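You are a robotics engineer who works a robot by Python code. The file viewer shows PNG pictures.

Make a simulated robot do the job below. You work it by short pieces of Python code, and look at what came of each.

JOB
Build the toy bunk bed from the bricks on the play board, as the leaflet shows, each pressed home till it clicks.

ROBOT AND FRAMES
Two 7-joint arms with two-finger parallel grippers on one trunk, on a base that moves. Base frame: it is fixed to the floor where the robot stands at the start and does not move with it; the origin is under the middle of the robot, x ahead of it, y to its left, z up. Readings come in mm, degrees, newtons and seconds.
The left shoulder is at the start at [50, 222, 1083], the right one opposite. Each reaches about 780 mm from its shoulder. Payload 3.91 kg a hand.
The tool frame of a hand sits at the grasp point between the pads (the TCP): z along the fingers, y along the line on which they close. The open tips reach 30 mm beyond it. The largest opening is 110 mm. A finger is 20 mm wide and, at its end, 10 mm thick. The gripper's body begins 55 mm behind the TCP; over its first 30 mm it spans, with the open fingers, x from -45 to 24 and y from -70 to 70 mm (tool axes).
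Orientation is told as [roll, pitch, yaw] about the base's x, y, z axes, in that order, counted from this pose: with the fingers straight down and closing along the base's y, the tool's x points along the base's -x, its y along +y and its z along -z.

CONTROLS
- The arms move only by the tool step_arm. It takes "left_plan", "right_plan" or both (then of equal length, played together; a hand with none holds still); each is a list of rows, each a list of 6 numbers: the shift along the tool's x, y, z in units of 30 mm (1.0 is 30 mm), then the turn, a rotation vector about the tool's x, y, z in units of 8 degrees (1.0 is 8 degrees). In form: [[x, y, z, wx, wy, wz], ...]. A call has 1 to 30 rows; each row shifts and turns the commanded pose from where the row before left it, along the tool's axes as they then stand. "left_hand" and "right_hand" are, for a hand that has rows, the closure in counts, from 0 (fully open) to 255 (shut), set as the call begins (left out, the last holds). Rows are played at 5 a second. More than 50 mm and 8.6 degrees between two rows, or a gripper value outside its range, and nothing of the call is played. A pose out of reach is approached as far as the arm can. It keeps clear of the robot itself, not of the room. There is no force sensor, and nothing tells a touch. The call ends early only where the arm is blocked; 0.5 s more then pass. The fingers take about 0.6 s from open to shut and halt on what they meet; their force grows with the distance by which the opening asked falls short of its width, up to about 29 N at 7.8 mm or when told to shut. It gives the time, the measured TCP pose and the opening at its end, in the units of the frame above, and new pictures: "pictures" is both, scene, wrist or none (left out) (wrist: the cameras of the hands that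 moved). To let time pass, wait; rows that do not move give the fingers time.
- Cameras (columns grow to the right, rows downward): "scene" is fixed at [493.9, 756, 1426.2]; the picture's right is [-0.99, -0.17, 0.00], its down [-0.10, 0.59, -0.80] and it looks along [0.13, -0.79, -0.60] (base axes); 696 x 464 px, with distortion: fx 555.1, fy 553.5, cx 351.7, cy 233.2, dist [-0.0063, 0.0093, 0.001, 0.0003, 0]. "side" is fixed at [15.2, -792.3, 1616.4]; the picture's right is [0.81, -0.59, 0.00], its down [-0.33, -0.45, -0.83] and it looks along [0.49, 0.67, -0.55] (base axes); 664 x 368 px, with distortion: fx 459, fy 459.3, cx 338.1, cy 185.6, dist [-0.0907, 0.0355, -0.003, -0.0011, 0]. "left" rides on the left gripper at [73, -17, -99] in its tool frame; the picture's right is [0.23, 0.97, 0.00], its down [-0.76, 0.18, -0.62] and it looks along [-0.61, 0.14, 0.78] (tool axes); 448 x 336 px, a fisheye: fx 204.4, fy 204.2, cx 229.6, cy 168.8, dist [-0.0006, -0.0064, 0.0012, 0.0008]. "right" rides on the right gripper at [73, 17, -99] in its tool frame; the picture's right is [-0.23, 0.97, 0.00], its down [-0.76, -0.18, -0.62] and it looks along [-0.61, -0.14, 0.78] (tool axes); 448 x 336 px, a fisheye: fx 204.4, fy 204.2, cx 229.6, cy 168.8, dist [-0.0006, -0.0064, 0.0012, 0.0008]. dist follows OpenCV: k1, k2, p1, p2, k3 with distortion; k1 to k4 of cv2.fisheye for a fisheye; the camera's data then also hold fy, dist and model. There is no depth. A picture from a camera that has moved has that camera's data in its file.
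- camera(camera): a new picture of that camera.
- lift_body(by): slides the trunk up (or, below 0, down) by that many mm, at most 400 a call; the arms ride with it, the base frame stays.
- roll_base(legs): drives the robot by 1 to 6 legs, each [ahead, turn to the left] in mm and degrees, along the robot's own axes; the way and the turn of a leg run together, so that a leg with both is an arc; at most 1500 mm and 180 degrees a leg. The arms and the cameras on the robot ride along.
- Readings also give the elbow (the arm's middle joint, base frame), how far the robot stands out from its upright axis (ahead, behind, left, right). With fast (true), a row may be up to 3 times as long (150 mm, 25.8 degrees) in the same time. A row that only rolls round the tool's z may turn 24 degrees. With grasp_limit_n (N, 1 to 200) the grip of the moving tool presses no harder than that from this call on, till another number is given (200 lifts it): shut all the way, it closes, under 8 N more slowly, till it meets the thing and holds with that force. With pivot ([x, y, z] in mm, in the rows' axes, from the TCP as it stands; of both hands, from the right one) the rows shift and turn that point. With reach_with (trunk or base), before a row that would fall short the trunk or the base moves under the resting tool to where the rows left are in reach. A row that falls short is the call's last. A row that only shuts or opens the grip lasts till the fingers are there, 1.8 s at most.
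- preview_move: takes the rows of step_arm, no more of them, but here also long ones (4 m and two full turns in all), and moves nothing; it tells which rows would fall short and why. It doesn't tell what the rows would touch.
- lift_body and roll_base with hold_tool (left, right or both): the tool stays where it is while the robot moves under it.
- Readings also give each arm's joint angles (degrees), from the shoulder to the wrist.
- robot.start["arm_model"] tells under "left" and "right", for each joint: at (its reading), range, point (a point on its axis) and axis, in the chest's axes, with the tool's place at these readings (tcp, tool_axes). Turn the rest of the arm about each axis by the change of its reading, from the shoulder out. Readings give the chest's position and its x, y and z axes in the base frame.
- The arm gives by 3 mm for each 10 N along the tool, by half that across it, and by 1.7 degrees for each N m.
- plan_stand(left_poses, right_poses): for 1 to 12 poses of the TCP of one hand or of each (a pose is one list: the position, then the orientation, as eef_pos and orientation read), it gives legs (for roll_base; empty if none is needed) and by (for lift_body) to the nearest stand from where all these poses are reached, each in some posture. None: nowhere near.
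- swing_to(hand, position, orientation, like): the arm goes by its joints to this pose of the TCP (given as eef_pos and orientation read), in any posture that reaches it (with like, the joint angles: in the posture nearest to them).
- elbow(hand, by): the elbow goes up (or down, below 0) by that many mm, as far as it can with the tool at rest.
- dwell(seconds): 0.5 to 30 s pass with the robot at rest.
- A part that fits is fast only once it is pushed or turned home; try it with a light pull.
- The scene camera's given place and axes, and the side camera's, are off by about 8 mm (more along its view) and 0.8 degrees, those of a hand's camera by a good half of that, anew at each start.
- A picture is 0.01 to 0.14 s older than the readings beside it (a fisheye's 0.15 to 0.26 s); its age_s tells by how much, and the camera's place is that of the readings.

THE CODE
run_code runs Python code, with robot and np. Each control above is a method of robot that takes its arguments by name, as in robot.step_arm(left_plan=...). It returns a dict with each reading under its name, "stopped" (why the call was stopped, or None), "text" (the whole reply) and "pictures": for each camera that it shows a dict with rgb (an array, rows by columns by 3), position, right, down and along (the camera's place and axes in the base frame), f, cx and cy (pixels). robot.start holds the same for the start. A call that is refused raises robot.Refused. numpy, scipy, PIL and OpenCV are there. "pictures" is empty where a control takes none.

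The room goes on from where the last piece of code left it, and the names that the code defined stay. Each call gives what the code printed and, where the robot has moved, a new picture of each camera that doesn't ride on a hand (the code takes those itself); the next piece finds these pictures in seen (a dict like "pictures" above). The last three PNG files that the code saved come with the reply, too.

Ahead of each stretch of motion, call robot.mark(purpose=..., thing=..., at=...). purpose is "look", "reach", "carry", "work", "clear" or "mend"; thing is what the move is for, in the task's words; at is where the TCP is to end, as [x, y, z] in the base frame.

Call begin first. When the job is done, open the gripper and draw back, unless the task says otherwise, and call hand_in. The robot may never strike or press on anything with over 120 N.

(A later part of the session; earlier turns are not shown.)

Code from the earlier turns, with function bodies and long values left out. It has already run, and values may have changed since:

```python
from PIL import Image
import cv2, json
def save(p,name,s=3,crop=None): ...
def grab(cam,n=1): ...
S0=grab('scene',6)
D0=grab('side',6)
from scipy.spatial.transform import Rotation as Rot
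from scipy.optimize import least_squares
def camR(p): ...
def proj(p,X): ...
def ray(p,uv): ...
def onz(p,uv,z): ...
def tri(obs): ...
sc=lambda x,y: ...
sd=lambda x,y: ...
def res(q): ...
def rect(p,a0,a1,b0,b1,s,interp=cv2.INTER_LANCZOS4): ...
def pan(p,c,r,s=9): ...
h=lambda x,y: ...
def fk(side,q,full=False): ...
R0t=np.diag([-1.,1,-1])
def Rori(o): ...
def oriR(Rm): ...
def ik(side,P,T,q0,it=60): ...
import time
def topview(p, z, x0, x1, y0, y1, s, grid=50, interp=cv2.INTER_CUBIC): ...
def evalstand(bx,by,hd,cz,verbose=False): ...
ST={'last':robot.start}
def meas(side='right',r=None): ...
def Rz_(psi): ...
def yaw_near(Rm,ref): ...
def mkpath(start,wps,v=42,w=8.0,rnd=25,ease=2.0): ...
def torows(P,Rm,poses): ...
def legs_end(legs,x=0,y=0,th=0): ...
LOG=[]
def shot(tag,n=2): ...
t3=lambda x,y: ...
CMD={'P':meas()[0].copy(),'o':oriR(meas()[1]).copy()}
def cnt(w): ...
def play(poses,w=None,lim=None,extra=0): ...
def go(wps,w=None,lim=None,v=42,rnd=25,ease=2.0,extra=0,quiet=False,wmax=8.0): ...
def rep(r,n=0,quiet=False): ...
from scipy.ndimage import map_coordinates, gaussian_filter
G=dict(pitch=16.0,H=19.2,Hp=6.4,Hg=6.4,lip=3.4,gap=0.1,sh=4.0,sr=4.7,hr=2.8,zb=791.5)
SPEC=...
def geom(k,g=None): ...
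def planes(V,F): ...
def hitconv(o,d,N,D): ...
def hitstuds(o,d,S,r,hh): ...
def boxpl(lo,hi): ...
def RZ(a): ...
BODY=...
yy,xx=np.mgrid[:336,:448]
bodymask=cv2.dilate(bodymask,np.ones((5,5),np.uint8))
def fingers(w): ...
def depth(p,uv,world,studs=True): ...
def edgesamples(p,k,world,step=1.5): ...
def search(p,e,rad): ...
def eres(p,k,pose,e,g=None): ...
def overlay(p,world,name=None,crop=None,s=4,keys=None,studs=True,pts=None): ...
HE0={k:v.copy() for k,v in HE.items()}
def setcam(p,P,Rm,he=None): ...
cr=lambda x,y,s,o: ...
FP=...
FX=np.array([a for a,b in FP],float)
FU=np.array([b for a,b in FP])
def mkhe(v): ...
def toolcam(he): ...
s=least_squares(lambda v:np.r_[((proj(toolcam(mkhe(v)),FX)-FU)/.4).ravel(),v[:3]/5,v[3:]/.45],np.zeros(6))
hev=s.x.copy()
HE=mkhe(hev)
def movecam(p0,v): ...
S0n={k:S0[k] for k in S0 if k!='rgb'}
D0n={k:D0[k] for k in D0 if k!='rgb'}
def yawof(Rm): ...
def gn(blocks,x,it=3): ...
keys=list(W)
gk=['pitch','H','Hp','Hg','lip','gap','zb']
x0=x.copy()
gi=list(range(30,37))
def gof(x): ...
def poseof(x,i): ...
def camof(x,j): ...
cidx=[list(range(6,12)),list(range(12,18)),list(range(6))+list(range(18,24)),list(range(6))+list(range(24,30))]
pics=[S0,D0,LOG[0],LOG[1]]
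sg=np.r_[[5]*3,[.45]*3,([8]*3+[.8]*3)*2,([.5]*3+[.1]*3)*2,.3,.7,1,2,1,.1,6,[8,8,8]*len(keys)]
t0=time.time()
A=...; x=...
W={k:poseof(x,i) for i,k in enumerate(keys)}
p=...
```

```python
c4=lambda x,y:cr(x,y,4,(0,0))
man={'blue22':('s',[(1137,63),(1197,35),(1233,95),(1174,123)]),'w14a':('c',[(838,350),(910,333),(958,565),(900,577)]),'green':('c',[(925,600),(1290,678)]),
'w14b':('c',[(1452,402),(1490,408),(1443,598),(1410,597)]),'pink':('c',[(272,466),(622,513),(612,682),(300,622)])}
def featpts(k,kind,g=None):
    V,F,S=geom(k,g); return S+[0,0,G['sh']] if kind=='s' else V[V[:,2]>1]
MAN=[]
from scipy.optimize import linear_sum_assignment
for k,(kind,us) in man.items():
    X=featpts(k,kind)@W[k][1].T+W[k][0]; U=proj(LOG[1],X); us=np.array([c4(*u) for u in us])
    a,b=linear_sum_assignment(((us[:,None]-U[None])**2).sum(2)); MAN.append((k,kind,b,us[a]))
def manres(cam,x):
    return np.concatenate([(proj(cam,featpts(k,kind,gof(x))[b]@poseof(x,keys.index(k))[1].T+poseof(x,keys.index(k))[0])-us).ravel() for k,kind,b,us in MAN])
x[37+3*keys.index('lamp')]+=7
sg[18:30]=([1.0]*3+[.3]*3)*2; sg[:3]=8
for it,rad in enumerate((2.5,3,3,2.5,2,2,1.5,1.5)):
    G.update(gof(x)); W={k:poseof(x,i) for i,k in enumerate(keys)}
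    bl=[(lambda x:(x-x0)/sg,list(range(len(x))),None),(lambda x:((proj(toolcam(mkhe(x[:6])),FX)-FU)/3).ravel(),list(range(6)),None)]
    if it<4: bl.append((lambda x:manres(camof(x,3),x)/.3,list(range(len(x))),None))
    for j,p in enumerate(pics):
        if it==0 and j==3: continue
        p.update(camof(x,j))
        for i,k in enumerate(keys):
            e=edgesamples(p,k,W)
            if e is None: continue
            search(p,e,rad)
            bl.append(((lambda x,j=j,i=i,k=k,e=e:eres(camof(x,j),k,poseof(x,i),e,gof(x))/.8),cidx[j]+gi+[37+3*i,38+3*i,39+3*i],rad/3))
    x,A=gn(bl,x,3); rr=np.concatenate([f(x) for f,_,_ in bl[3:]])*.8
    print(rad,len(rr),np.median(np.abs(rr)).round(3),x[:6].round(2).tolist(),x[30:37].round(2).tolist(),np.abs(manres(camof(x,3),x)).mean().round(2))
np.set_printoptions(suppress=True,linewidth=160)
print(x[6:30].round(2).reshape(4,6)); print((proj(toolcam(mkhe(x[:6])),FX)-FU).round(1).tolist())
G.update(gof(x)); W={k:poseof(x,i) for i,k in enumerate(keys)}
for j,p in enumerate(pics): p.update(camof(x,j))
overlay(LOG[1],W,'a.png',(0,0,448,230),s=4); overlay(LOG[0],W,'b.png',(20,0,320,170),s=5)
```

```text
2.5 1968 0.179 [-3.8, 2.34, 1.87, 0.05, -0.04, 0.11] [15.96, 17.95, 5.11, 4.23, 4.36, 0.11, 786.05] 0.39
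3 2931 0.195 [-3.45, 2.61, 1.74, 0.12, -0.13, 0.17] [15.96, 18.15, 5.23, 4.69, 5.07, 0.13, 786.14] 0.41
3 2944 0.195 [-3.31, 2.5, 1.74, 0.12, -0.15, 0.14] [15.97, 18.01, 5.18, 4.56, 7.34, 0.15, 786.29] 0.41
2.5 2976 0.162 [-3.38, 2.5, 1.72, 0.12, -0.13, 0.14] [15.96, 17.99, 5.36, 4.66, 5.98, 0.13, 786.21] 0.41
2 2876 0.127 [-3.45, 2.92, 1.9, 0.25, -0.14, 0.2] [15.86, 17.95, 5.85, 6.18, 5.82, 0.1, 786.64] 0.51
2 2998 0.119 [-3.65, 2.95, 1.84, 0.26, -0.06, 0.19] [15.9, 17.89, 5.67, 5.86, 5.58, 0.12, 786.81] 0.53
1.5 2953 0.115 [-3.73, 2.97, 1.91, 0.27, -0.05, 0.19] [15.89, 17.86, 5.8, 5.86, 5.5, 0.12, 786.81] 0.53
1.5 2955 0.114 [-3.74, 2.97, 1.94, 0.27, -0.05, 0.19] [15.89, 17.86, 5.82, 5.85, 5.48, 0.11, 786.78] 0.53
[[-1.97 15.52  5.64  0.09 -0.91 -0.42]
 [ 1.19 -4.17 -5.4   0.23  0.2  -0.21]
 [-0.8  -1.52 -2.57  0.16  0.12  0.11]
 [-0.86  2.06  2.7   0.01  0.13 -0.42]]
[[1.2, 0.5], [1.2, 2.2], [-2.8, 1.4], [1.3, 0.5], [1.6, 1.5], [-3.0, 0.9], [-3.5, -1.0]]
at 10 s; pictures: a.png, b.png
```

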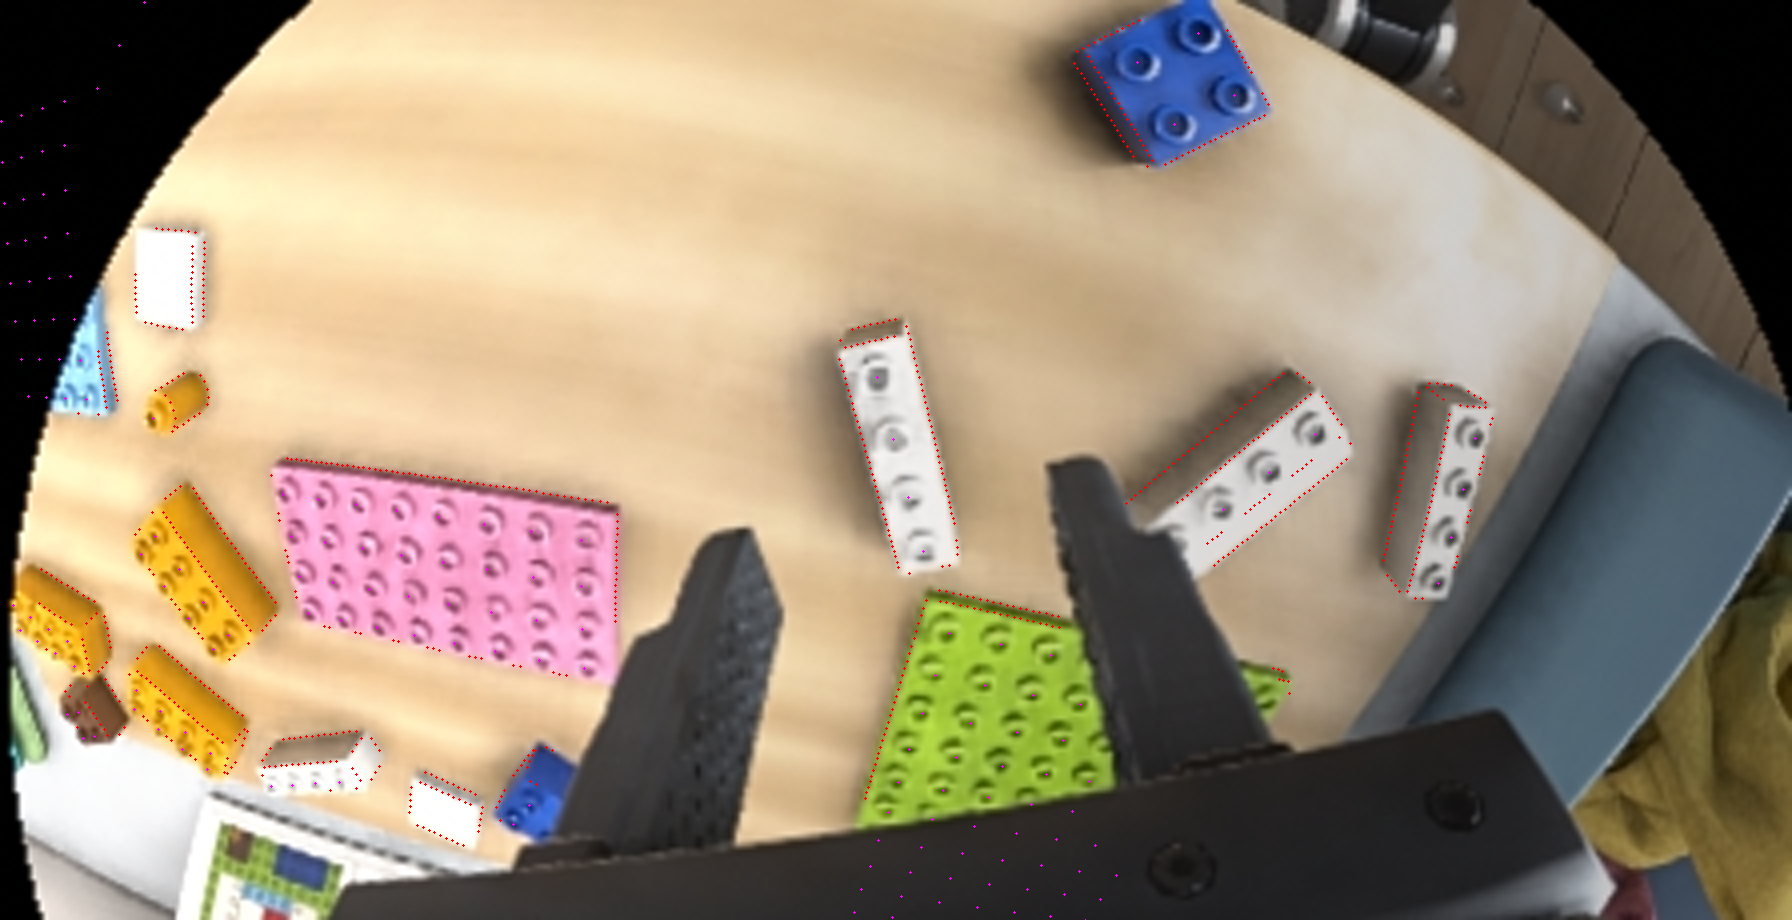

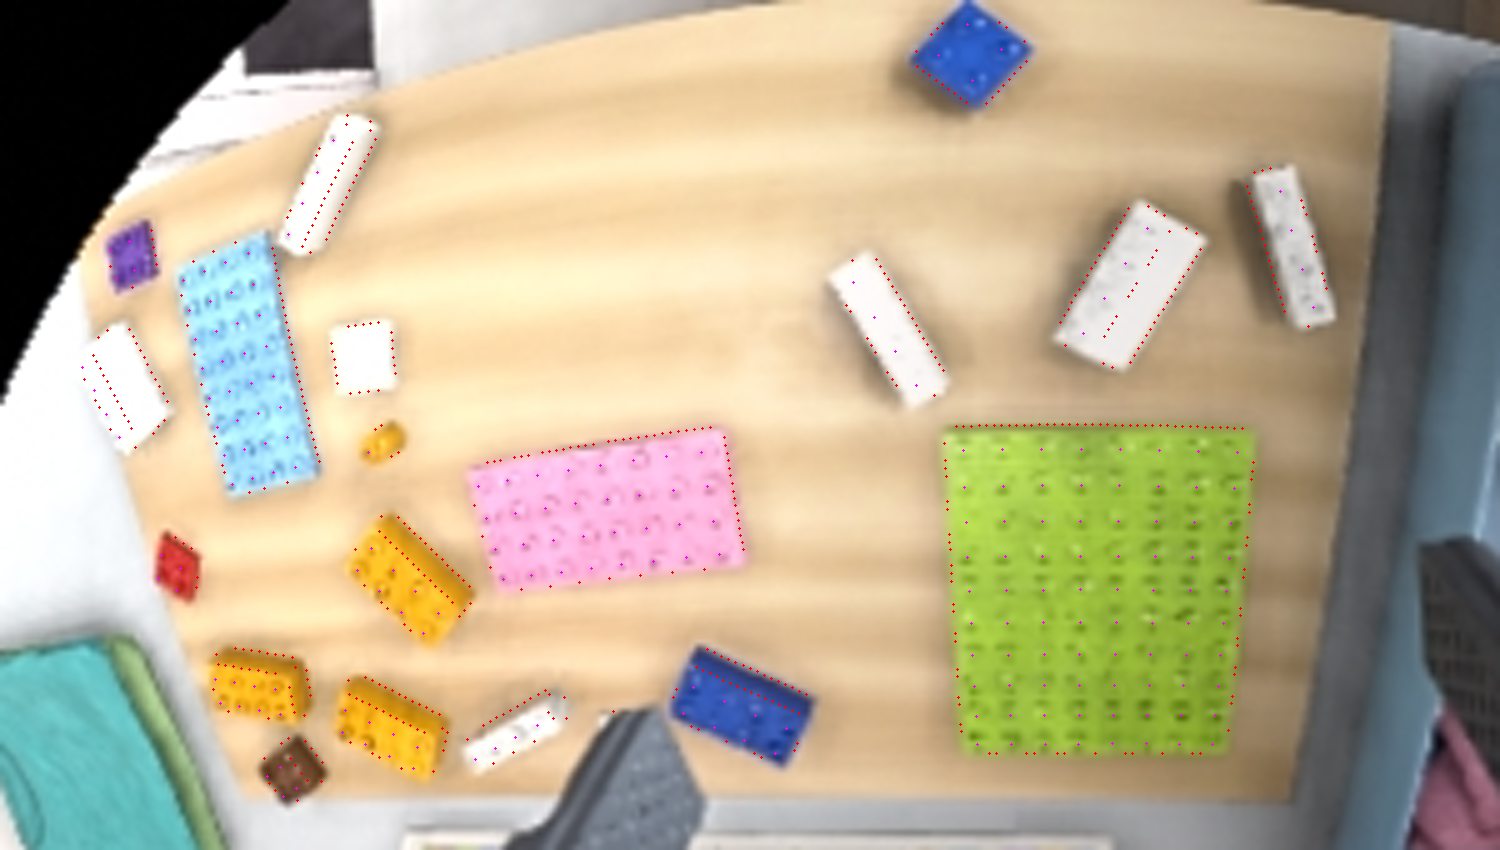

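```python
def run_ba(x,x0,sg,camof,rads,cidx,fw=3,use=(0,1,2,3)):
    global W
    for rad in rads:
        G.update(gof(x)); W={k:poseof(x,i) for i,k in enumerate(keys)}
        bl=[(lambda x:(x-x0)/sg,list(range(len(x))),None)]
        for j,p in enumerate(pics):
            if j not in use: continue
            p.update(camof(x,j))
            for i,k in enumerate(keys):
                e=edgesamples(p,k,W)
                if e is None: continue
                search(p,e,rad)
                bl.append(((lambda x,j=j,i=i,k=k,e=e:eres(camof(x,j),k,poseof(x,i),e,gof(x))/.6),cidx[j]+gi+[37+3*i,38+3*i,39+3*i],rad/3))
        x,A=gn(bl,x,3); rr=np.concatenate([f(x) for f,_,_ in bl[1:]])*.6
    print(len(rr),np.median(np.abs(rr)).round(3),'he',x[:6].round(2).tolist(),'g',x[30:37].round(2).tolist()); print(x[6:30].round(2).reshape(4,6))
    return x,A
INT0={k:LOG[0][k] for k in ('f','fy','cx','cy','dist')}
def camof2(x,j):
    q=camof(x,j)
    if j>=2:
        v=x[-4:]; q['f']=INT0['f']+v[0]; q['fy']=INT0['fy']+v[0]; q['cx']=INT0['cx']+v[1]; q['cy']=INT0['cy']+v[2]; q['dist']=INT0['dist']+[v[3]/100,0,0,0]
    return q
n=len(x); x2=np.r_[x,np.zeros(4)]; x02=np.r_[x0,np.zeros(4)]; sg2=np.r_[sg,3,2,2,1]
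cidx2=[cidx[0],cidx[1],cidx[2]+list(range(n,n+4)),cidx[3]+list(range(n,n+4))]
x2,A=run_ba(x2,x02,sg2,camof2,(2,2,1.5,1.5),cidx2); print(x2[-4:],np.sqrt(np.diag(np.linalg.inv(A)))[-4:])
for p in LOG: print(p['pos_rep'],p['P'],p['age_s'],fk('right',p['q'])[0])
```

```text
3136 0.111 he [0.74, 6.61, 0.4, 0.25, -0.23, 0.03] g [15.93, 17.91, 5.76, 5.91, 5.68, 0.12, 786.31]
[[-7.45 17.5   7.88  0.14 -0.89 -0.26]
 [-1.19 -4.79 -4.27  0.22  0.23 -0.13]
 [-0.9  -1.89 -2.19  0.1   0.07  0.17]
 [ 0.28  2.08  2.28  0.04  0.05 -0.35]]
[ 1.13773901  0.55537457  0.68980565 -0.20554127] [0.77966054 0.95882078 0.61803608 0.18817265]
[ 598.9  235.2 1206.4] [ 675.3  234.7 1107.1] 0.249 [ 384.66102902 -124.06110405   22.80300347]
[587.3 153.5 989.7] [660.3 171.6 890.8] 0.241 [ 356.00060833 -180.24768222 -191.35796736]
at 10 s; pictures: none, as the robot has not moved
```

```python
for p in LOG: p.update(INT0)
S1=grab('scene',3); D1=grab('side',3)
def fingerpts(P,Rm,w,t=10):
    return np.array([P+Rm@np.array([a,s*(w/2+b),30]) for s in (1,-1) for a in (10,-10) for b in (0,t)])
S1.update(camof(x,0)); D1.update(camof(x,1)); S0.update(camof(x,0))
P,Rm=meas(); pts=fingerpts(P,Rm,50.4)
a=overlay(S1,W,None,(285,240,355,340),s=10,pts=pts)
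Pl,Rl=meas('left',robot.start); Pr,Rr=meas('right',robot.start)
b=overlay(S0,{},None,(565,135,645,235),s=10,pts=fingerpts(Pl,Rl,110))
c=overlay(S0,{},None,(490,20,540,120),s=10,pts=fingerpts(Pr,Rr,110))
Image.fromarray(np.hstack([a,b,c])).save('a.png')
```

```text
at 10 s; pictures: a.png
```

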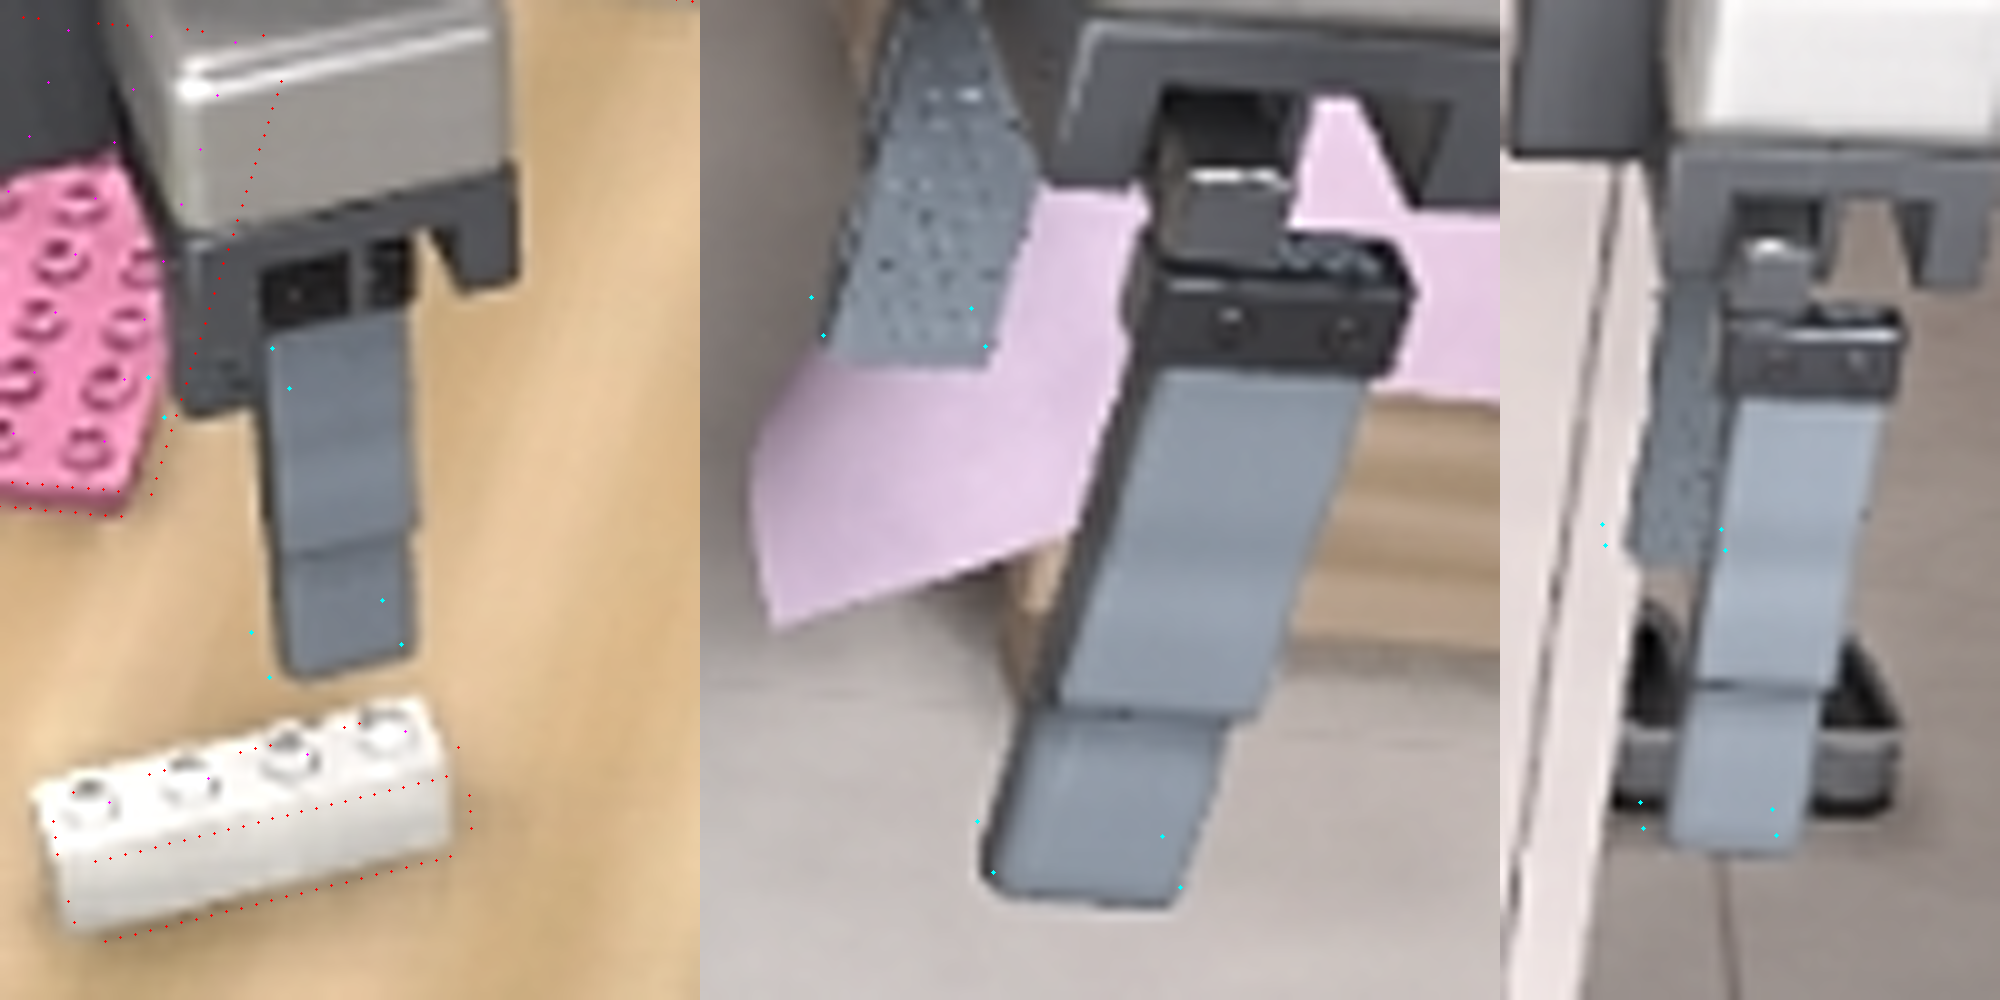

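```python
SF=[(P+Rm@np.array([0,25.2+9,29.5]),cr(350,668,10,(285,240))),
    (Pl+Rl@np.array([0,55+9,29.5]),cr(380,903,10,(565,135))),(Pl+Rl@np.array([0,-55,30]),cr(205,366,10,(565,135))),
    (Pr+Rr@np.array([0,55+9,29.5]),cr(235,855,10,(490,20))),(Pr+Rr@np.array([-10,-55,30]),cr(132,565,10,(490,20)))]
SX=np.array([a for a,b in SF]); SU=np.array([b for a,b in SF])
def run_ba(x,x0,sg,camof,rads,cidx,extra=(),use=(0,1,2,3)):
    global W
    for rad in rads:
        G.update(gof(x)); W={k:poseof(x,i) for i,k in enumerate(keys)}
        bl=[(lambda x:(x-x0)/sg,list(range(len(x))),None)]
        for j,p in enumerate(pics):
            if j not in use: continue
            p.update(camof(x,j))
            for i,k in enumerate(keys):
                e=edgesamples(p,k,W)
                if e is None: continue
                search(p,e,rad)
                bl.append(((lambda x,j=j,i=i,k=k,e=e:eres(camof(x,j),k,poseof(x,i),e,gof(x))/.6),cidx[j]+gi+[37+3*i,38+3*i,39+3*i],rad/3))
        x,A=gn(bl+list(extra),x,3); rr=np.concatenate([f(x) for f,_,_ in bl[1:]])*.6
    G.update(gof(x)); W={k:poseof(x,i) for i,k in enumerate(keys)}
    for j,p in enumerate(pics): p.update(camof(x,j))
    print(len(rr),np.median(np.abs(rr)).round(3),'he',x[:6].round(2).tolist(),'g',x[30:37].round(2).tolist()); print(x[6:30].round(2).reshape(4,6))
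    return x,A
sg[6:9]=14; sg[12:15]=14; sg[18:30]=([.7]*3+[.15]*3)*2; sg[30]=.8; sg[31]=2; sg[36]=30; sg[37:]=100; sg[:3]=5
ex=[(lambda x:((proj(camof(x,0),SX)-SU)/1.0).ravel(),list(range(6,12)),None),(lambda x:((proj(toolcam(mkhe(x[:6])),FX)-FU)/1.5).ravel(),list(range(6)),None)]
x,A=run_ba(x,x0,sg,camof,(2,2,1.5,1.5),cidx,ex)
print((proj(camof(x,0),SX)-SU).round(1).tolist()); print((proj(toolcam(mkhe(x[:6])),FX)-FU).round(1).tolist())
print(np.sqrt(np.diag(np.linalg.inv(A)))[:37].round(2))
for k in W: print(k,W[k][0].round(1),round(yawof(W[k][1]),1))
```

```text
3077 0.11 he [-5.03, 0.9, 3.24, 0.23, -0.04, -0.38] g [16.17, 18.12, 5.9, 5.95, 5.63, 0.12, 781.09]
[[ -8.48  20.96  11.6    0.13  -0.92   0.33]
 [  6.3  -28.24   0.85   0.22   0.14   0.42]
 [ -0.25  -0.91  -0.78   0.01  -0.01   0.22]
 [  0.38   0.07   1.71  -0.01   0.05  -0.24]]
[[0.4, -2.3], [-0.6, -0.8], [0.3, 0.0], [-0.3, -0.7], [0.3, 0.2]]
[[1.9, -1.1], [1.8, 1.1], [-0.8, 0.2], [1.2, -1.2], [1.5, 0.3], [-0.6, 0.2], [-1.5, -1.4]]
[0.58 0.55 0.77 0.12 0.13 0.18 2.06 1.55 1.32 0.06 0.06 0.16 3.58 4.38 5.25 0.12 0.18 0.18 0.57 0.55 0.58 0.11 0.12 0.11 0.52 0.57 0.57 0.11 0.12 0.11 0.05
 0.13 0.16 0.19 0.32 0.04 1.26]
w14a [672.7 171.9 781.1] 27.8
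w14b [635.4 328.  781.1] 19.5
slopeA [656.4 266.2 781.1] -28.4
blue22 [561.9 205.9 781.1] 49.2
blue24 [848.9  87.4 781.1] 60.7
tileA [872.7  19.3 781.1] -14.5
w14c [857.7 -42.  781.1] 113.1
or1 [767.8 -79.7 781.1] 38.2
or2 [ 852.3 -124.5  781.1] 58.4
or3 [ 818.5 -214.5  781.1] 76.9
brown [ 878.  -215.6  781.1] 21.6
red [ 740.4 -257.4  781.1] 52.2
slopeB [ 627.6 -251.   781.1] 21.1
purple [ 560.9 -228.8  781.1] -0.9
tileB [653.3 -80.6 781.1] -5.3
w14d [566.1 -80.9 781.1] -42.4
pink [746.7  32.2 781.1] 92.0
lblue [ 641.9 -158.7  781.1] 0.8
green [797.8 257.1 781.1] 0.7
lamp [695.8 -74.8 781.1] 39.4
at 10 s; pictures: none, as the robot has not moved
```

```python
HE=mkhe(x[:6]); BA0=dict(x=x.copy())
robot.mark(purpose='reach',thing='first white 1x4 brick (step 2)',at=[672.5,172,819])
r=go([([672.5,172,845],28),([672.5,172,819],28)],w=36,v=25)
def shot(tag,n=2):
    robot.camera(camera='right')
    rs=[robot.camera(camera='right') for i in range(n)]
    p=dict(rs[-1]['pictures']['right']); p['rgb']=np.mean([q['pictures']['right']['rgb'].astype(np.float32) for q in rs],0).round().astype(np.uint8)
    p['tag']=tag; p['P'],p['R']=meas(); p['width']=ST['last']['right_width']; p['q']=ST['last']['right_joint angles']
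    p['pos_rep']=p['position'].copy(); p['R_rep']=camR(p).copy(); p['cmd']=(CMD['P'].copy(),CMD['o'].copy()); setcam(p,p['P'],p['R'])
    p['world']=dict(W); p['scene']=grab('scene',2); p['scene'].update(SCAM)
    LOG.append(p); return p
SCAM=camof(x,0)
p=shot('at_w14a')
overlay(p,W,'a.png',(0,0,448,230),s=4)
overlay(p['scene'],W,'b.png',(270,260,350,350),s=10,pts=fingerpts(p['P'],p['R'],p['width']))
print(p['R'].T@(p['pos_rep']-p['P']))
```

```text
t 11.8 rows 5 stop None P [670.6 170.4 820.5] err [-1.9 -1.6  1.5] [0.04 0.14 0.1 ] w 35.7 q [89, 51, -104, 120, -98, 78, -125] chest [273.4, 268.1, 1083.3]
[ 73.2636318   17.20676617 -98.34239906]
at 12 s; pictures: scene, side, a.png, b.png
```

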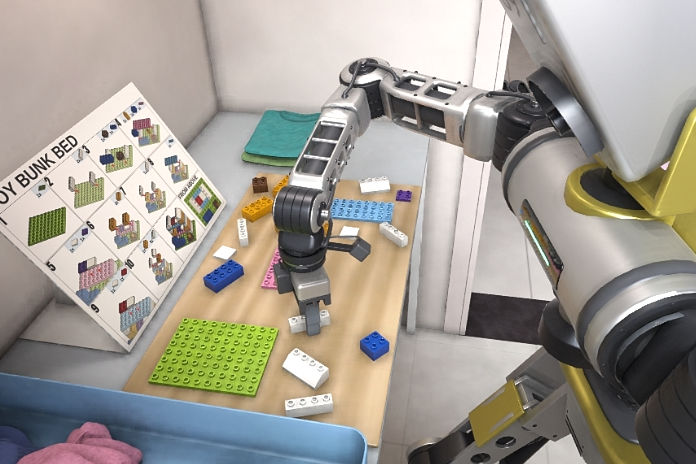

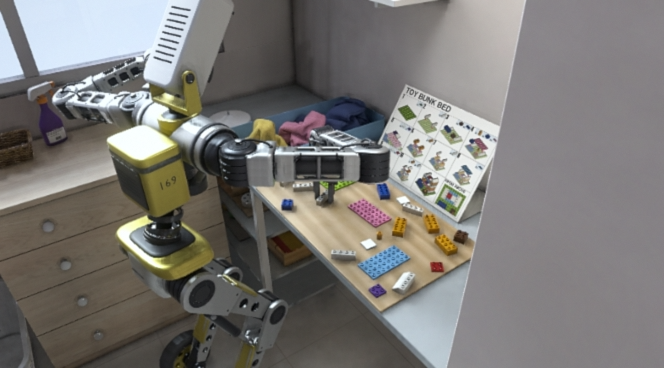

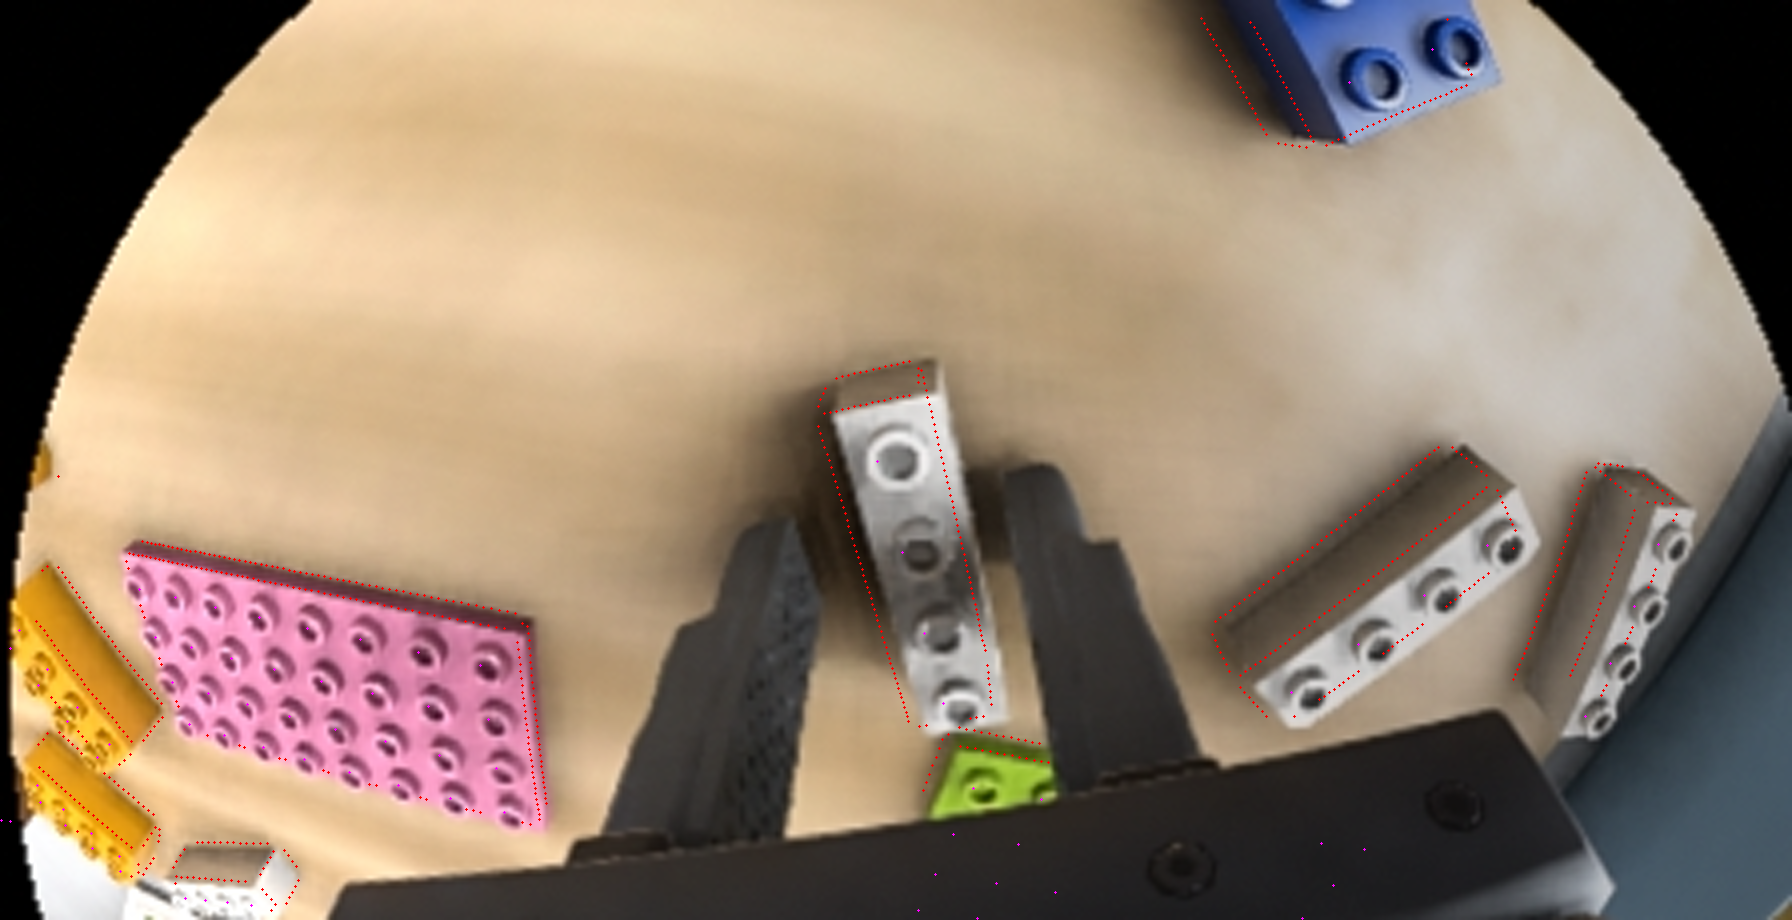

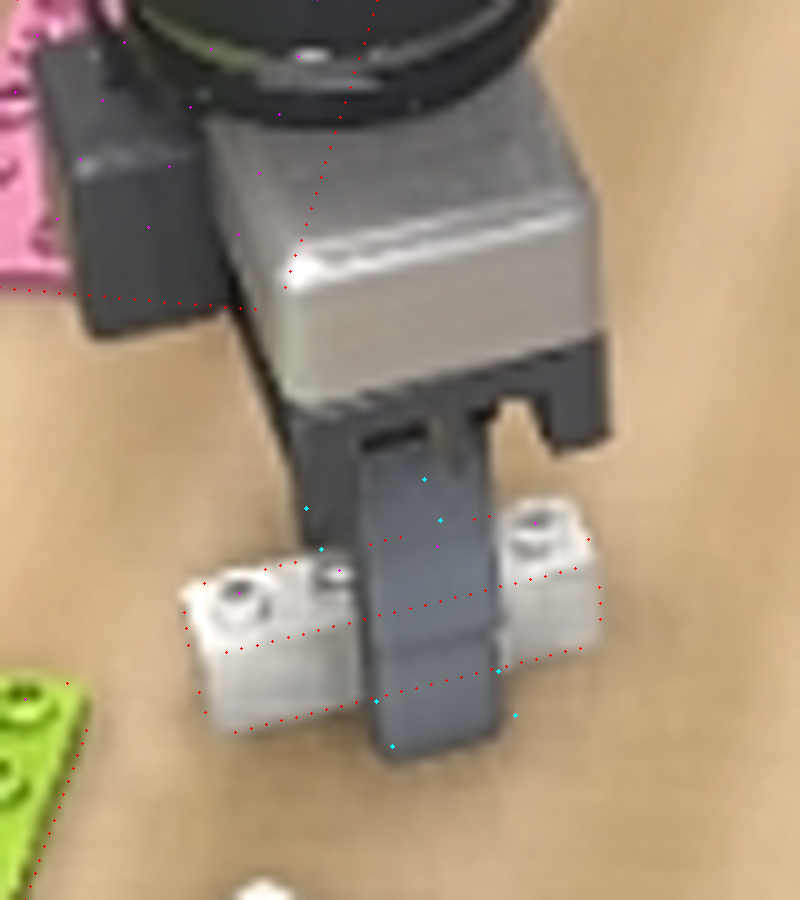

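```python
INTK=('f','fy','cx','cy','dist','model')
def perturb(P,Rm,v): return P+v[:3],Rot.from_rotvec(np.radians(v[3:6])).as_matrix()@Rm
def localize(p,world,ks=None,rads=(7,5,3,2,1.5),sig=(3,3,3,.5,.5,.7),init=None,verbose=True,occl=None):
    P0,R0_=init or (p['P'],p['R']); v=np.zeros(6); sig=np.array(sig,float); base={k:p[k] for k in INTK}
    for rad in rads:
        setcam(p,*perturb(P0,R0_,v)); wd=dict(world)
        for k,(t,Rm) in (occl or {}).items(): wd[k]=(p['tool'][0]+p['tool'][1]@t,p['tool'][1]@Rm)
        X=[];O=[];N=[];Wt=[]
        for k in ks or world:
            e=edgesamples(p,k,wd)
            if e is None: continue
            search(p,e,rad); V=geom(k)[0]@world[k][1].T+world[k][0]
            X.append(V[e['ia']]+(V[e['ib']]-V[e['ia']])*e['fr'][:,None]);O.append(e['obs']);N.append(e['nv']);Wt.append(e['w'])
        X,O,N,Wt=map(np.concatenate,(X,O,N,Wt))
        f=lambda v:((proj(setcam(base,*perturb(P0,R0_,v)),X)-O)*N).sum(1)*Wt/.8
        v,A=gn([(f,list(range(6)),max(rad/3,.5)),(lambda v:v/sig,list(range(6)),None)],v,4)
    P,Rm=perturb(P0,R0_,v); setcam(p,P,Rm); p['vis']=(P,Rm); r=f(v)[Wt>.3]*.8
    if verbose: print('loc',p['tag'],'n',len(r),'med',np.median(np.abs(r)).round(2),'inl',(np.abs(r)<.5).mean().round(2),'P',P.round(2),'ori',oriR(Rm).round(2),'vs read',(P-p['P']).round(2),'sd',np.sqrt(np.diag(np.linalg.inv(A))).round(2))
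    return P,Rm
for q in LOG: localize(q,W); print('   rep',(q['position']-q['pos_rep']).round(2))
overlay(p,W,'a.png',(0,0,448,230),s=4)
def fkw(r):
    P,T=fk('right',r['right_joint angles']); C=np.array(r['chest axes']).T
    return np.array(r['chest position'])+C@P
print(fkw(ST['last']),ST['last']['text'])
```

```text
loc stand n 586 med 0.17 inl 0.85 P [ 674.32  233.15 1106.43] ori [ 0.17 -0.21 13.18] vs read [-0.98 -1.55 -0.67] sd [0.8  0.63 0.6  0.1  0.13 0.05]
   rep [ 4.87 -0.47 -4.42]
loc pre_w14a n 871 med 0.11 inl 0.93 P [660.73 171.66 892.55] ori [ 0.12  0.18 27.85] vs read [0.43 0.06 1.75] sd [0.16 0.13 0.13 0.04 0.08 0.03]
   rep [ 5.33  2.2  -1.13]
loc at_w14a n 845 med 0.16 inl 0.88 P [672.89 167.98 817.02] ori [ 0.12  0.15 28.26] vs read [ 2.29 -2.42 -3.48] sd [0.07 0.06 0.07 0.04 0.08 0.03]
   rep [ 6.75  0.52 -6.01]
[672.54819939 171.12904236 820.10461859] t: 11.8
left_eef_pos: [389.1, 712.1, 963.4]
left_orientation: [-0.1, 0.0, 43.0]
left_width: 109.9
left_joint angles: [104.3, 112.1, -83.3, 136.1, -79.0, 107.7, -124.5]
left_elbow: [119.7, 753.6, 1062.9]
right_eef_pos: [670.6, 170.4, 820.5]
right_orientation: [0.1, 0.1, 28.1]
right_width: 35.7
right_joint angles: [89.0, 51.0, -104.0, 119.9, -97.9, 77.5, -125.3]
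right_elbow: [616.1, -105.6, 1076.5]
right joints allow a turn about the tool's z of: [300.0, -40.0]
trunk travel left (down, up): [-327.0, 156.0]
robot x, y, heading: [272.2, 272.3, 13.1]
stands out: [415.0, 293.0, 566.0, 506.0]
chest position: [273.4, 268.1, 1083.3]
chest axes: [[0.9743, 0.2251, 0.0], [-0.2251, 0.9743, 0.0], [0.0, 0.0, 1.0]]
at 12 s; pictures: a.png
```

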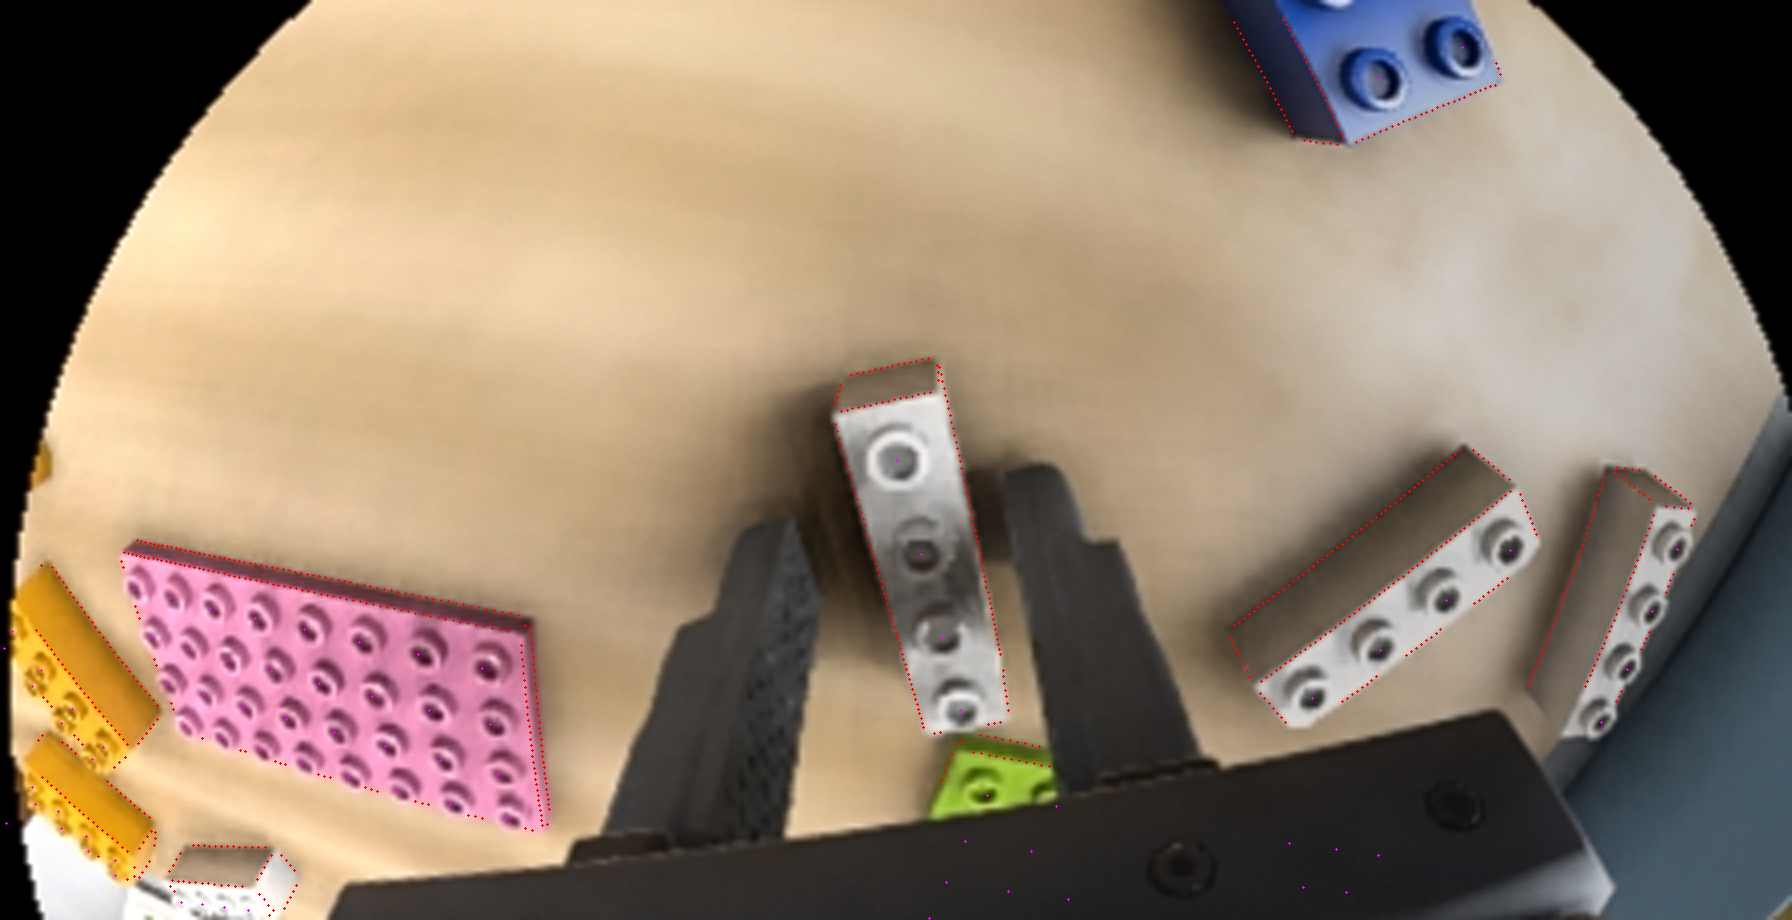

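```python
p2=shot('at_w14a_b'); print(np.abs(p2['rgb'].astype(float)-p['rgb']).mean(), p2['age_s'],p2['pos_rep'],p['pos_rep'])
localize(p2,W); print(robot.camera(camera='right')['text'], robot.camera(camera='right')['taken'])
print(np.abs(p2['scene']['rgb'].astype(float)-p['scene']['rgb']).mean())
```

```text
0.762553589143991 0.252 [598.1 151.  919. ] [598.1 151.  919. ]
loc at_w14a_b n 842 med 0.16 inl 0.88 P [672.88 167.97 817.03] ori [ 0.11  0.14 28.25] vs read [ 2.28 -2.43 -3.47] sd [0.07 0.06 0.07 0.04 0.08 0.03]
taken 
0.6022571508785837
at 12 s; pictures: none, as the robot has not moved
```

```python
LOG.pop()
def BA(hp,free=(),rads=(2,1.5,1.5),fixpitch=True,fw=1.5,ks=None):
    """hp: hand pictures; each has 'loose' = parts still at their first place"""
    global W,HE,hev,SCAM,DCAM,W0,scv,dcv
    ks=list(W0); nh=len(hp); gk=['pitch','H','Hp','Hg','lip','gap','zb']; o=25; ob=o+6*nh
    def v0(p):
        P,Rm=p['tool']; P2=p['position']-Rm@HE['t']; Rm2=camR(p).T@HE['R']; P2=p['position']-Rm2@HE['t']
        return np.r_[P2-p['Pm'],np.degrees(Rot.from_matrix(Rm2@p['R'].T).as_rotvec())]
    for p in hp: p['Pm']=(p['P']+p['pos_rep']-p['R']@HE0['t'])/2
    x=np.r_[hev,scv,dcv,[G[k] for k in gk],np.concatenate([v0(p) for p in hp]),np.concatenate([[W0[k][0][0],W0[k][0][1],yawof(W0[k][1])] for k in ks])]
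    x0=x.copy(); x0[:18]=0; x0[o:ob]=0; x0[18]=16
    sg=np.r_[[5]*3,[.45]*3,([14]*3+[.8]*3)*2,.003 if fixpitch else .5,1,1,1,1,.1,20,np.concatenate([([10]*3+[1]*3) if j in free else ([.6]*3+[.12]*3) for j in range(nh)]),[100]*(3*len(ks))]
    def gof(x): g=dict(G); g.update(zip(gk,x[18:25])); return g
    def poseof(x,i): v=x[ob+3*i:ob+3*i+3]; return np.array([v[0],v[1],x[24]]),RZ(v[2])
    def camof(x,j):
        if j==0: return movecam(S0n,x[6:12])
        if j==1: return movecam(D0n,x[12:18])
        p=hp[j-2]; return setcam({k:p[k] for k in INTK},*perturb(p['Pm'],p['R'],x[o+6*(j-2):o+6*(j-1)]),mkhe(x[:6]))
    cidx=[list(range(6,12)),list(range(12,18))]+[list(range(6))+list(range(o+6*j,o+6*j+6)) for j in range(nh)]
    pics=[S0,D0]+list(hp)
    for rad in rads:
        G.update(gof(x)); W0={k:poseof(x,i) for i,k in enumerate(ks)}
        bl=[(lambda x:(x-x0)/sg,list(range(len(x))),None),(lambda x:((proj(camof(x,0),SX)-SU)/1.5).ravel(),list(range(6,12)),None),(lambda x:((proj(toolcam(mkhe(x[:6])),FX)-FU)/fw).ravel(),list(range(6)),None)]
        for j,p in enumerate(pics):
            p.update(camof(x,j)); loose=p.get('loose',ks); wd=dict(p.get('world',{})); wd.update({k:W0[k] for k in loose})
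            for i,k in enumerate(ks):
                if k not in loose: continue
                e=edgesamples(p,k,wd)
                if e is None: continue
                search(p,e,rad)
                bl.append(((lambda x,j=j,i=i,k=k,e=e:eres(camof(x,j),k,poseof(x,i),e,gof(x))/.6),cidx[j]+list(range(18,25))+[ob+3*i,ob+3*i+1,ob+3*i+2],rad/3))
        x,A=gn(bl,x,2)
    rr=np.concatenate([f(x) for f,_,_ in bl[3:]])*.6
    G.update(gof(x)); W0={k:poseof(x,i) for i,k in enumerate(ks)}; hev=x[:6].copy(); scv=x[6:12].copy(); dcv=x[12:18].copy(); HE=mkhe(hev); SCAM=camof(x,0); DCAM=camof(x,1)
    for j,p in enumerate(pics): p.update(camof(x,j))
    for k in LOOSE: W[k]=W0[k]
    sd_=np.sqrt(np.diag(np.linalg.inv(A)))
    print(len(rr),np.median(np.abs(rr)).round(3),'he',hev.round(2),'+-',sd_[:6].round(2),'g',x[18:25].round(2))
    for j,p in enumerate(hp): print(' ',p['tag'],x[o+6*j:o+6*j+6].round(2),'vs cmd',(p['tool'][0]-p['cmd'][0]).round(2) if 'cmd' in p else '')
    print(' fingers',(proj(toolcam(HE),FX)-FU).round(1).tolist(),'scene',(proj(SCAM,SX)-SU).round(1).tolist())
W0=dict(W); LOOSE=list(W); hev=x[:6].copy(); scv=x[6:12].copy(); dcv=x[12:18].copy()
BA(LOG,free=(1,),fixpitch=False)
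BA(LOG,free=(1,),fixpitch=True)
p=LOG[2]; print(p['tool'][1].T@(W['w14a'][0]-p['tool'][0]))
```

```text
3986 0.11 he [-5.53  0.59  3.92  0.1   0.03 -0.39] +- [0.58 0.53 0.83 0.09 0.11 0.19] g [ 16.03  18.29   5.93   5.9    6.21   0.16 784.89]
  stand [-0.48 -0.19 -0.03  0.02  0.03  0.04] vs cmd 
  pre_w14a [-0.79  1.58  4.82 -0.03  0.02 -0.44] vs cmd 
  at_w14a [ 0.64 -0.1   0.38 -0.02 -0.04 -0.02] vs cmd [-1.42 -1.67  1.55]
 fingers [[1.5, -1.0], [1.5, 1.4], [-0.7, 0.2], [0.7, -1.0], [1.0, 0.6], [-0.3, 0.1], [-1.2, -1.4]] scene [[-0.3, -1.8], [-0.1, -0.7], [0.4, -0.2], [-0.8, -1.2], [-0.4, -0.5]]
4005 0.112 he [-5.46  0.65  3.76  0.1   0.03 -0.37] +- [0.57 0.52 0.81 0.09 0.11 0.19] g [ 16.    18.27   5.9    5.92   6.23   0.17 785.49]
  stand [-0.49 -0.26 -0.22  0.02  0.04  0.04] vs cmd 
  pre_w14a [-0.83  1.68  4.9  -0.03  0.01 -0.45] vs cmd 
  at_w14a [ 0.58  0.    0.59 -0.02 -0.04 -0.02] vs cmd [-1.48 -1.57  1.76]
 fingers [[1.6, -1.0], [1.5, 1.4], [-0.8, 0.2], [0.7, -1.0], [1.0, 0.6], [-0.5, 0.1], [-1.4, -1.4]] scene [[-0.5, -1.6], [0.2, -0.6], [0.6, -0.2], [-0.7, -1.3], [-0.4, -0.6]]
[-1.28715856  3.59203414 35.27821346]
at 12 s; pictures: none, as the robot has not moved
```

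```python
def shot(tag,n=2,wait=.45):
    time.sleep(wait); robot.camera(camera='right')
    rs=[robot.camera(camera='right') for i in range(n)]
    p=dict(rs[-1]['pictures']['right']); fr=[q['pictures']['right']['rgb'].astype(np.float32) for q in rs]; p['rgb']=np.mean(fr,0).round().astype(np.uint8)
    p['chg']=float((np.abs(fr[0]-fr[-1]).max(2)>25).mean())
    if p['chg']>1e-3: print('picture still changing',p['chg'])
    p['tag']=tag; p['P'],p['R']=meas(); p['width']=ST['last']['right_width']; p['q']=ST['last']['right_joint angles']
    p['pos_rep']=p['position'].copy(); p['R_rep']=camR(p).copy(); p['cmd']=(CMD['P'].copy(),CMD['o'].copy())
    p['Pm']=(p['P']+p['pos_rep']-p['R']@HE0['t'])/2; setcam(p,p['Pm'],p['R'])
    p['world']=dict(W); p['loose']=list(LOOSE); p['scene']=grab('scene',2); p['scene'].update(SCAM)
    LOG.append(p); return p
def fitpart(p,k,pose,world,dof=(1,1,0,0,0,1),sig=(3,3,1,1.5,1.5,4),rads=(5,3,2,1.5),verbose=True,more=()):
    """fit one part's pose (in the part's own axes) to pictures whose cameras are set"""
    t0,R0_=pose; v=np.zeros(6); sg=np.array(sig,float)*np.where(np.array(dof)>0,1,1e-3); c=np.array([0,0,G[SPEC[k][2]]/2])
    def ps(v):
        Rm=R0_@Rot.from_rotvec(np.radians(v[3:])).as_matrix(); return t0+R0_@(v[:3]+c)-Rm@c,Rm
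    for rad in rads:
        wd=dict(world); wd[k]=ps(v); bl=[(lambda v:v/sg,list(range(6)),None)]; ws=[]
        for q in (p,)+tuple(more):
            e=edgesamples(q,k,wd,step=1.0)
            if e is None: continue
            search(q,e,rad); ws.append(e['w']); bl.append(((lambda v,q=q,e=e:eres(q,k,ps(v),e)/.8),list(range(6)),max(rad/3,.5)))
        v,A=gn(bl,v,4)
    r=np.concatenate([f(v) for f,_,_ in bl[1:]])[np.concatenate(ws)>.3]*.8
    if verbose: print('fit',k,'n',len(r),'med',np.median(np.abs(r)).round(2),'inl',(np.abs(r)<.5).mean().round(2),'d',v.round(2),'sd',np.sqrt(np.diag(np.linalg.inv(A))).round(2))
    return ps(v)
def intool(p,pose): P,Rm=p['tool']; return Rm.T@(pose[0]-P),Rm.T@pose[1]
def inworld(p,rel): P,Rm=p['tool']; return P+Rm@rel[0],Rm@rel[1]
def showrel(rel):
    M=R0t@rel[1]; print('  in hand: t',rel[0].round(2),'euler',Rot.from_matrix(M).as_euler('xyz',degrees=True).round(2))
tgt=CMD['P']+Rz_(28)@np.array([-1,3.6,-1.5])
robot.mark(purpose='reach',thing='first white 1x4 brick (step 2)',at=tgt.round(1).tolist())
r=go([(tgt,28)],w=0,extra=2)
LOOSE.remove('w14a')
p=shot('grip_w14a'); localize(p,W,LOOSE)
W['w14a']=fitpart(p,'w14a',W['w14a'],W,dof=(1,1,1,1,1,1)); rel=intool(p,W['w14a']); showrel(rel); print((p['tool'][0]-CMD['P']).round(2),W['w14a'][0])
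overlay(p,W,'a.png',(150,70,330,220),s=8,pts=fingerpts(*p['tool'],p['width']))
```

```text
t 12.5 rows 1 stop None P [670.3 173.9 821.9] err [-1.4 -1.7  1.4] [0.04 0.14 0.1 ] w 14.9 q [89, 51, -104, 120, -98, 78, -125] chest [273.4, 268.1, 1083.3]
loc grip_w14a n 670 med 0.09 inl 0.98 P [670.39 173.1  820.2 ] ori [ 0.08  0.02 28.05] vs read [ 0.09 -0.8  -1.7 ] sd [0.08 0.09 0.07 0.04 0.09 0.02]
fit w14a n 124 med 0.08 inl 0.96 d [ 1.08 -1.36  0.54  0.56  0.61  0.78] sd [0.28 0.16 0.81 0.6  0.52 0.24]
  in hand: t [-1.53 -0.34 34.17] euler [0.48 0.59 0.44]
[-1.3  -2.55 -0.3 ] [671.86832683 173.55531966 786.02447889]
at 13 s; pictures: scene, side, a.png
```

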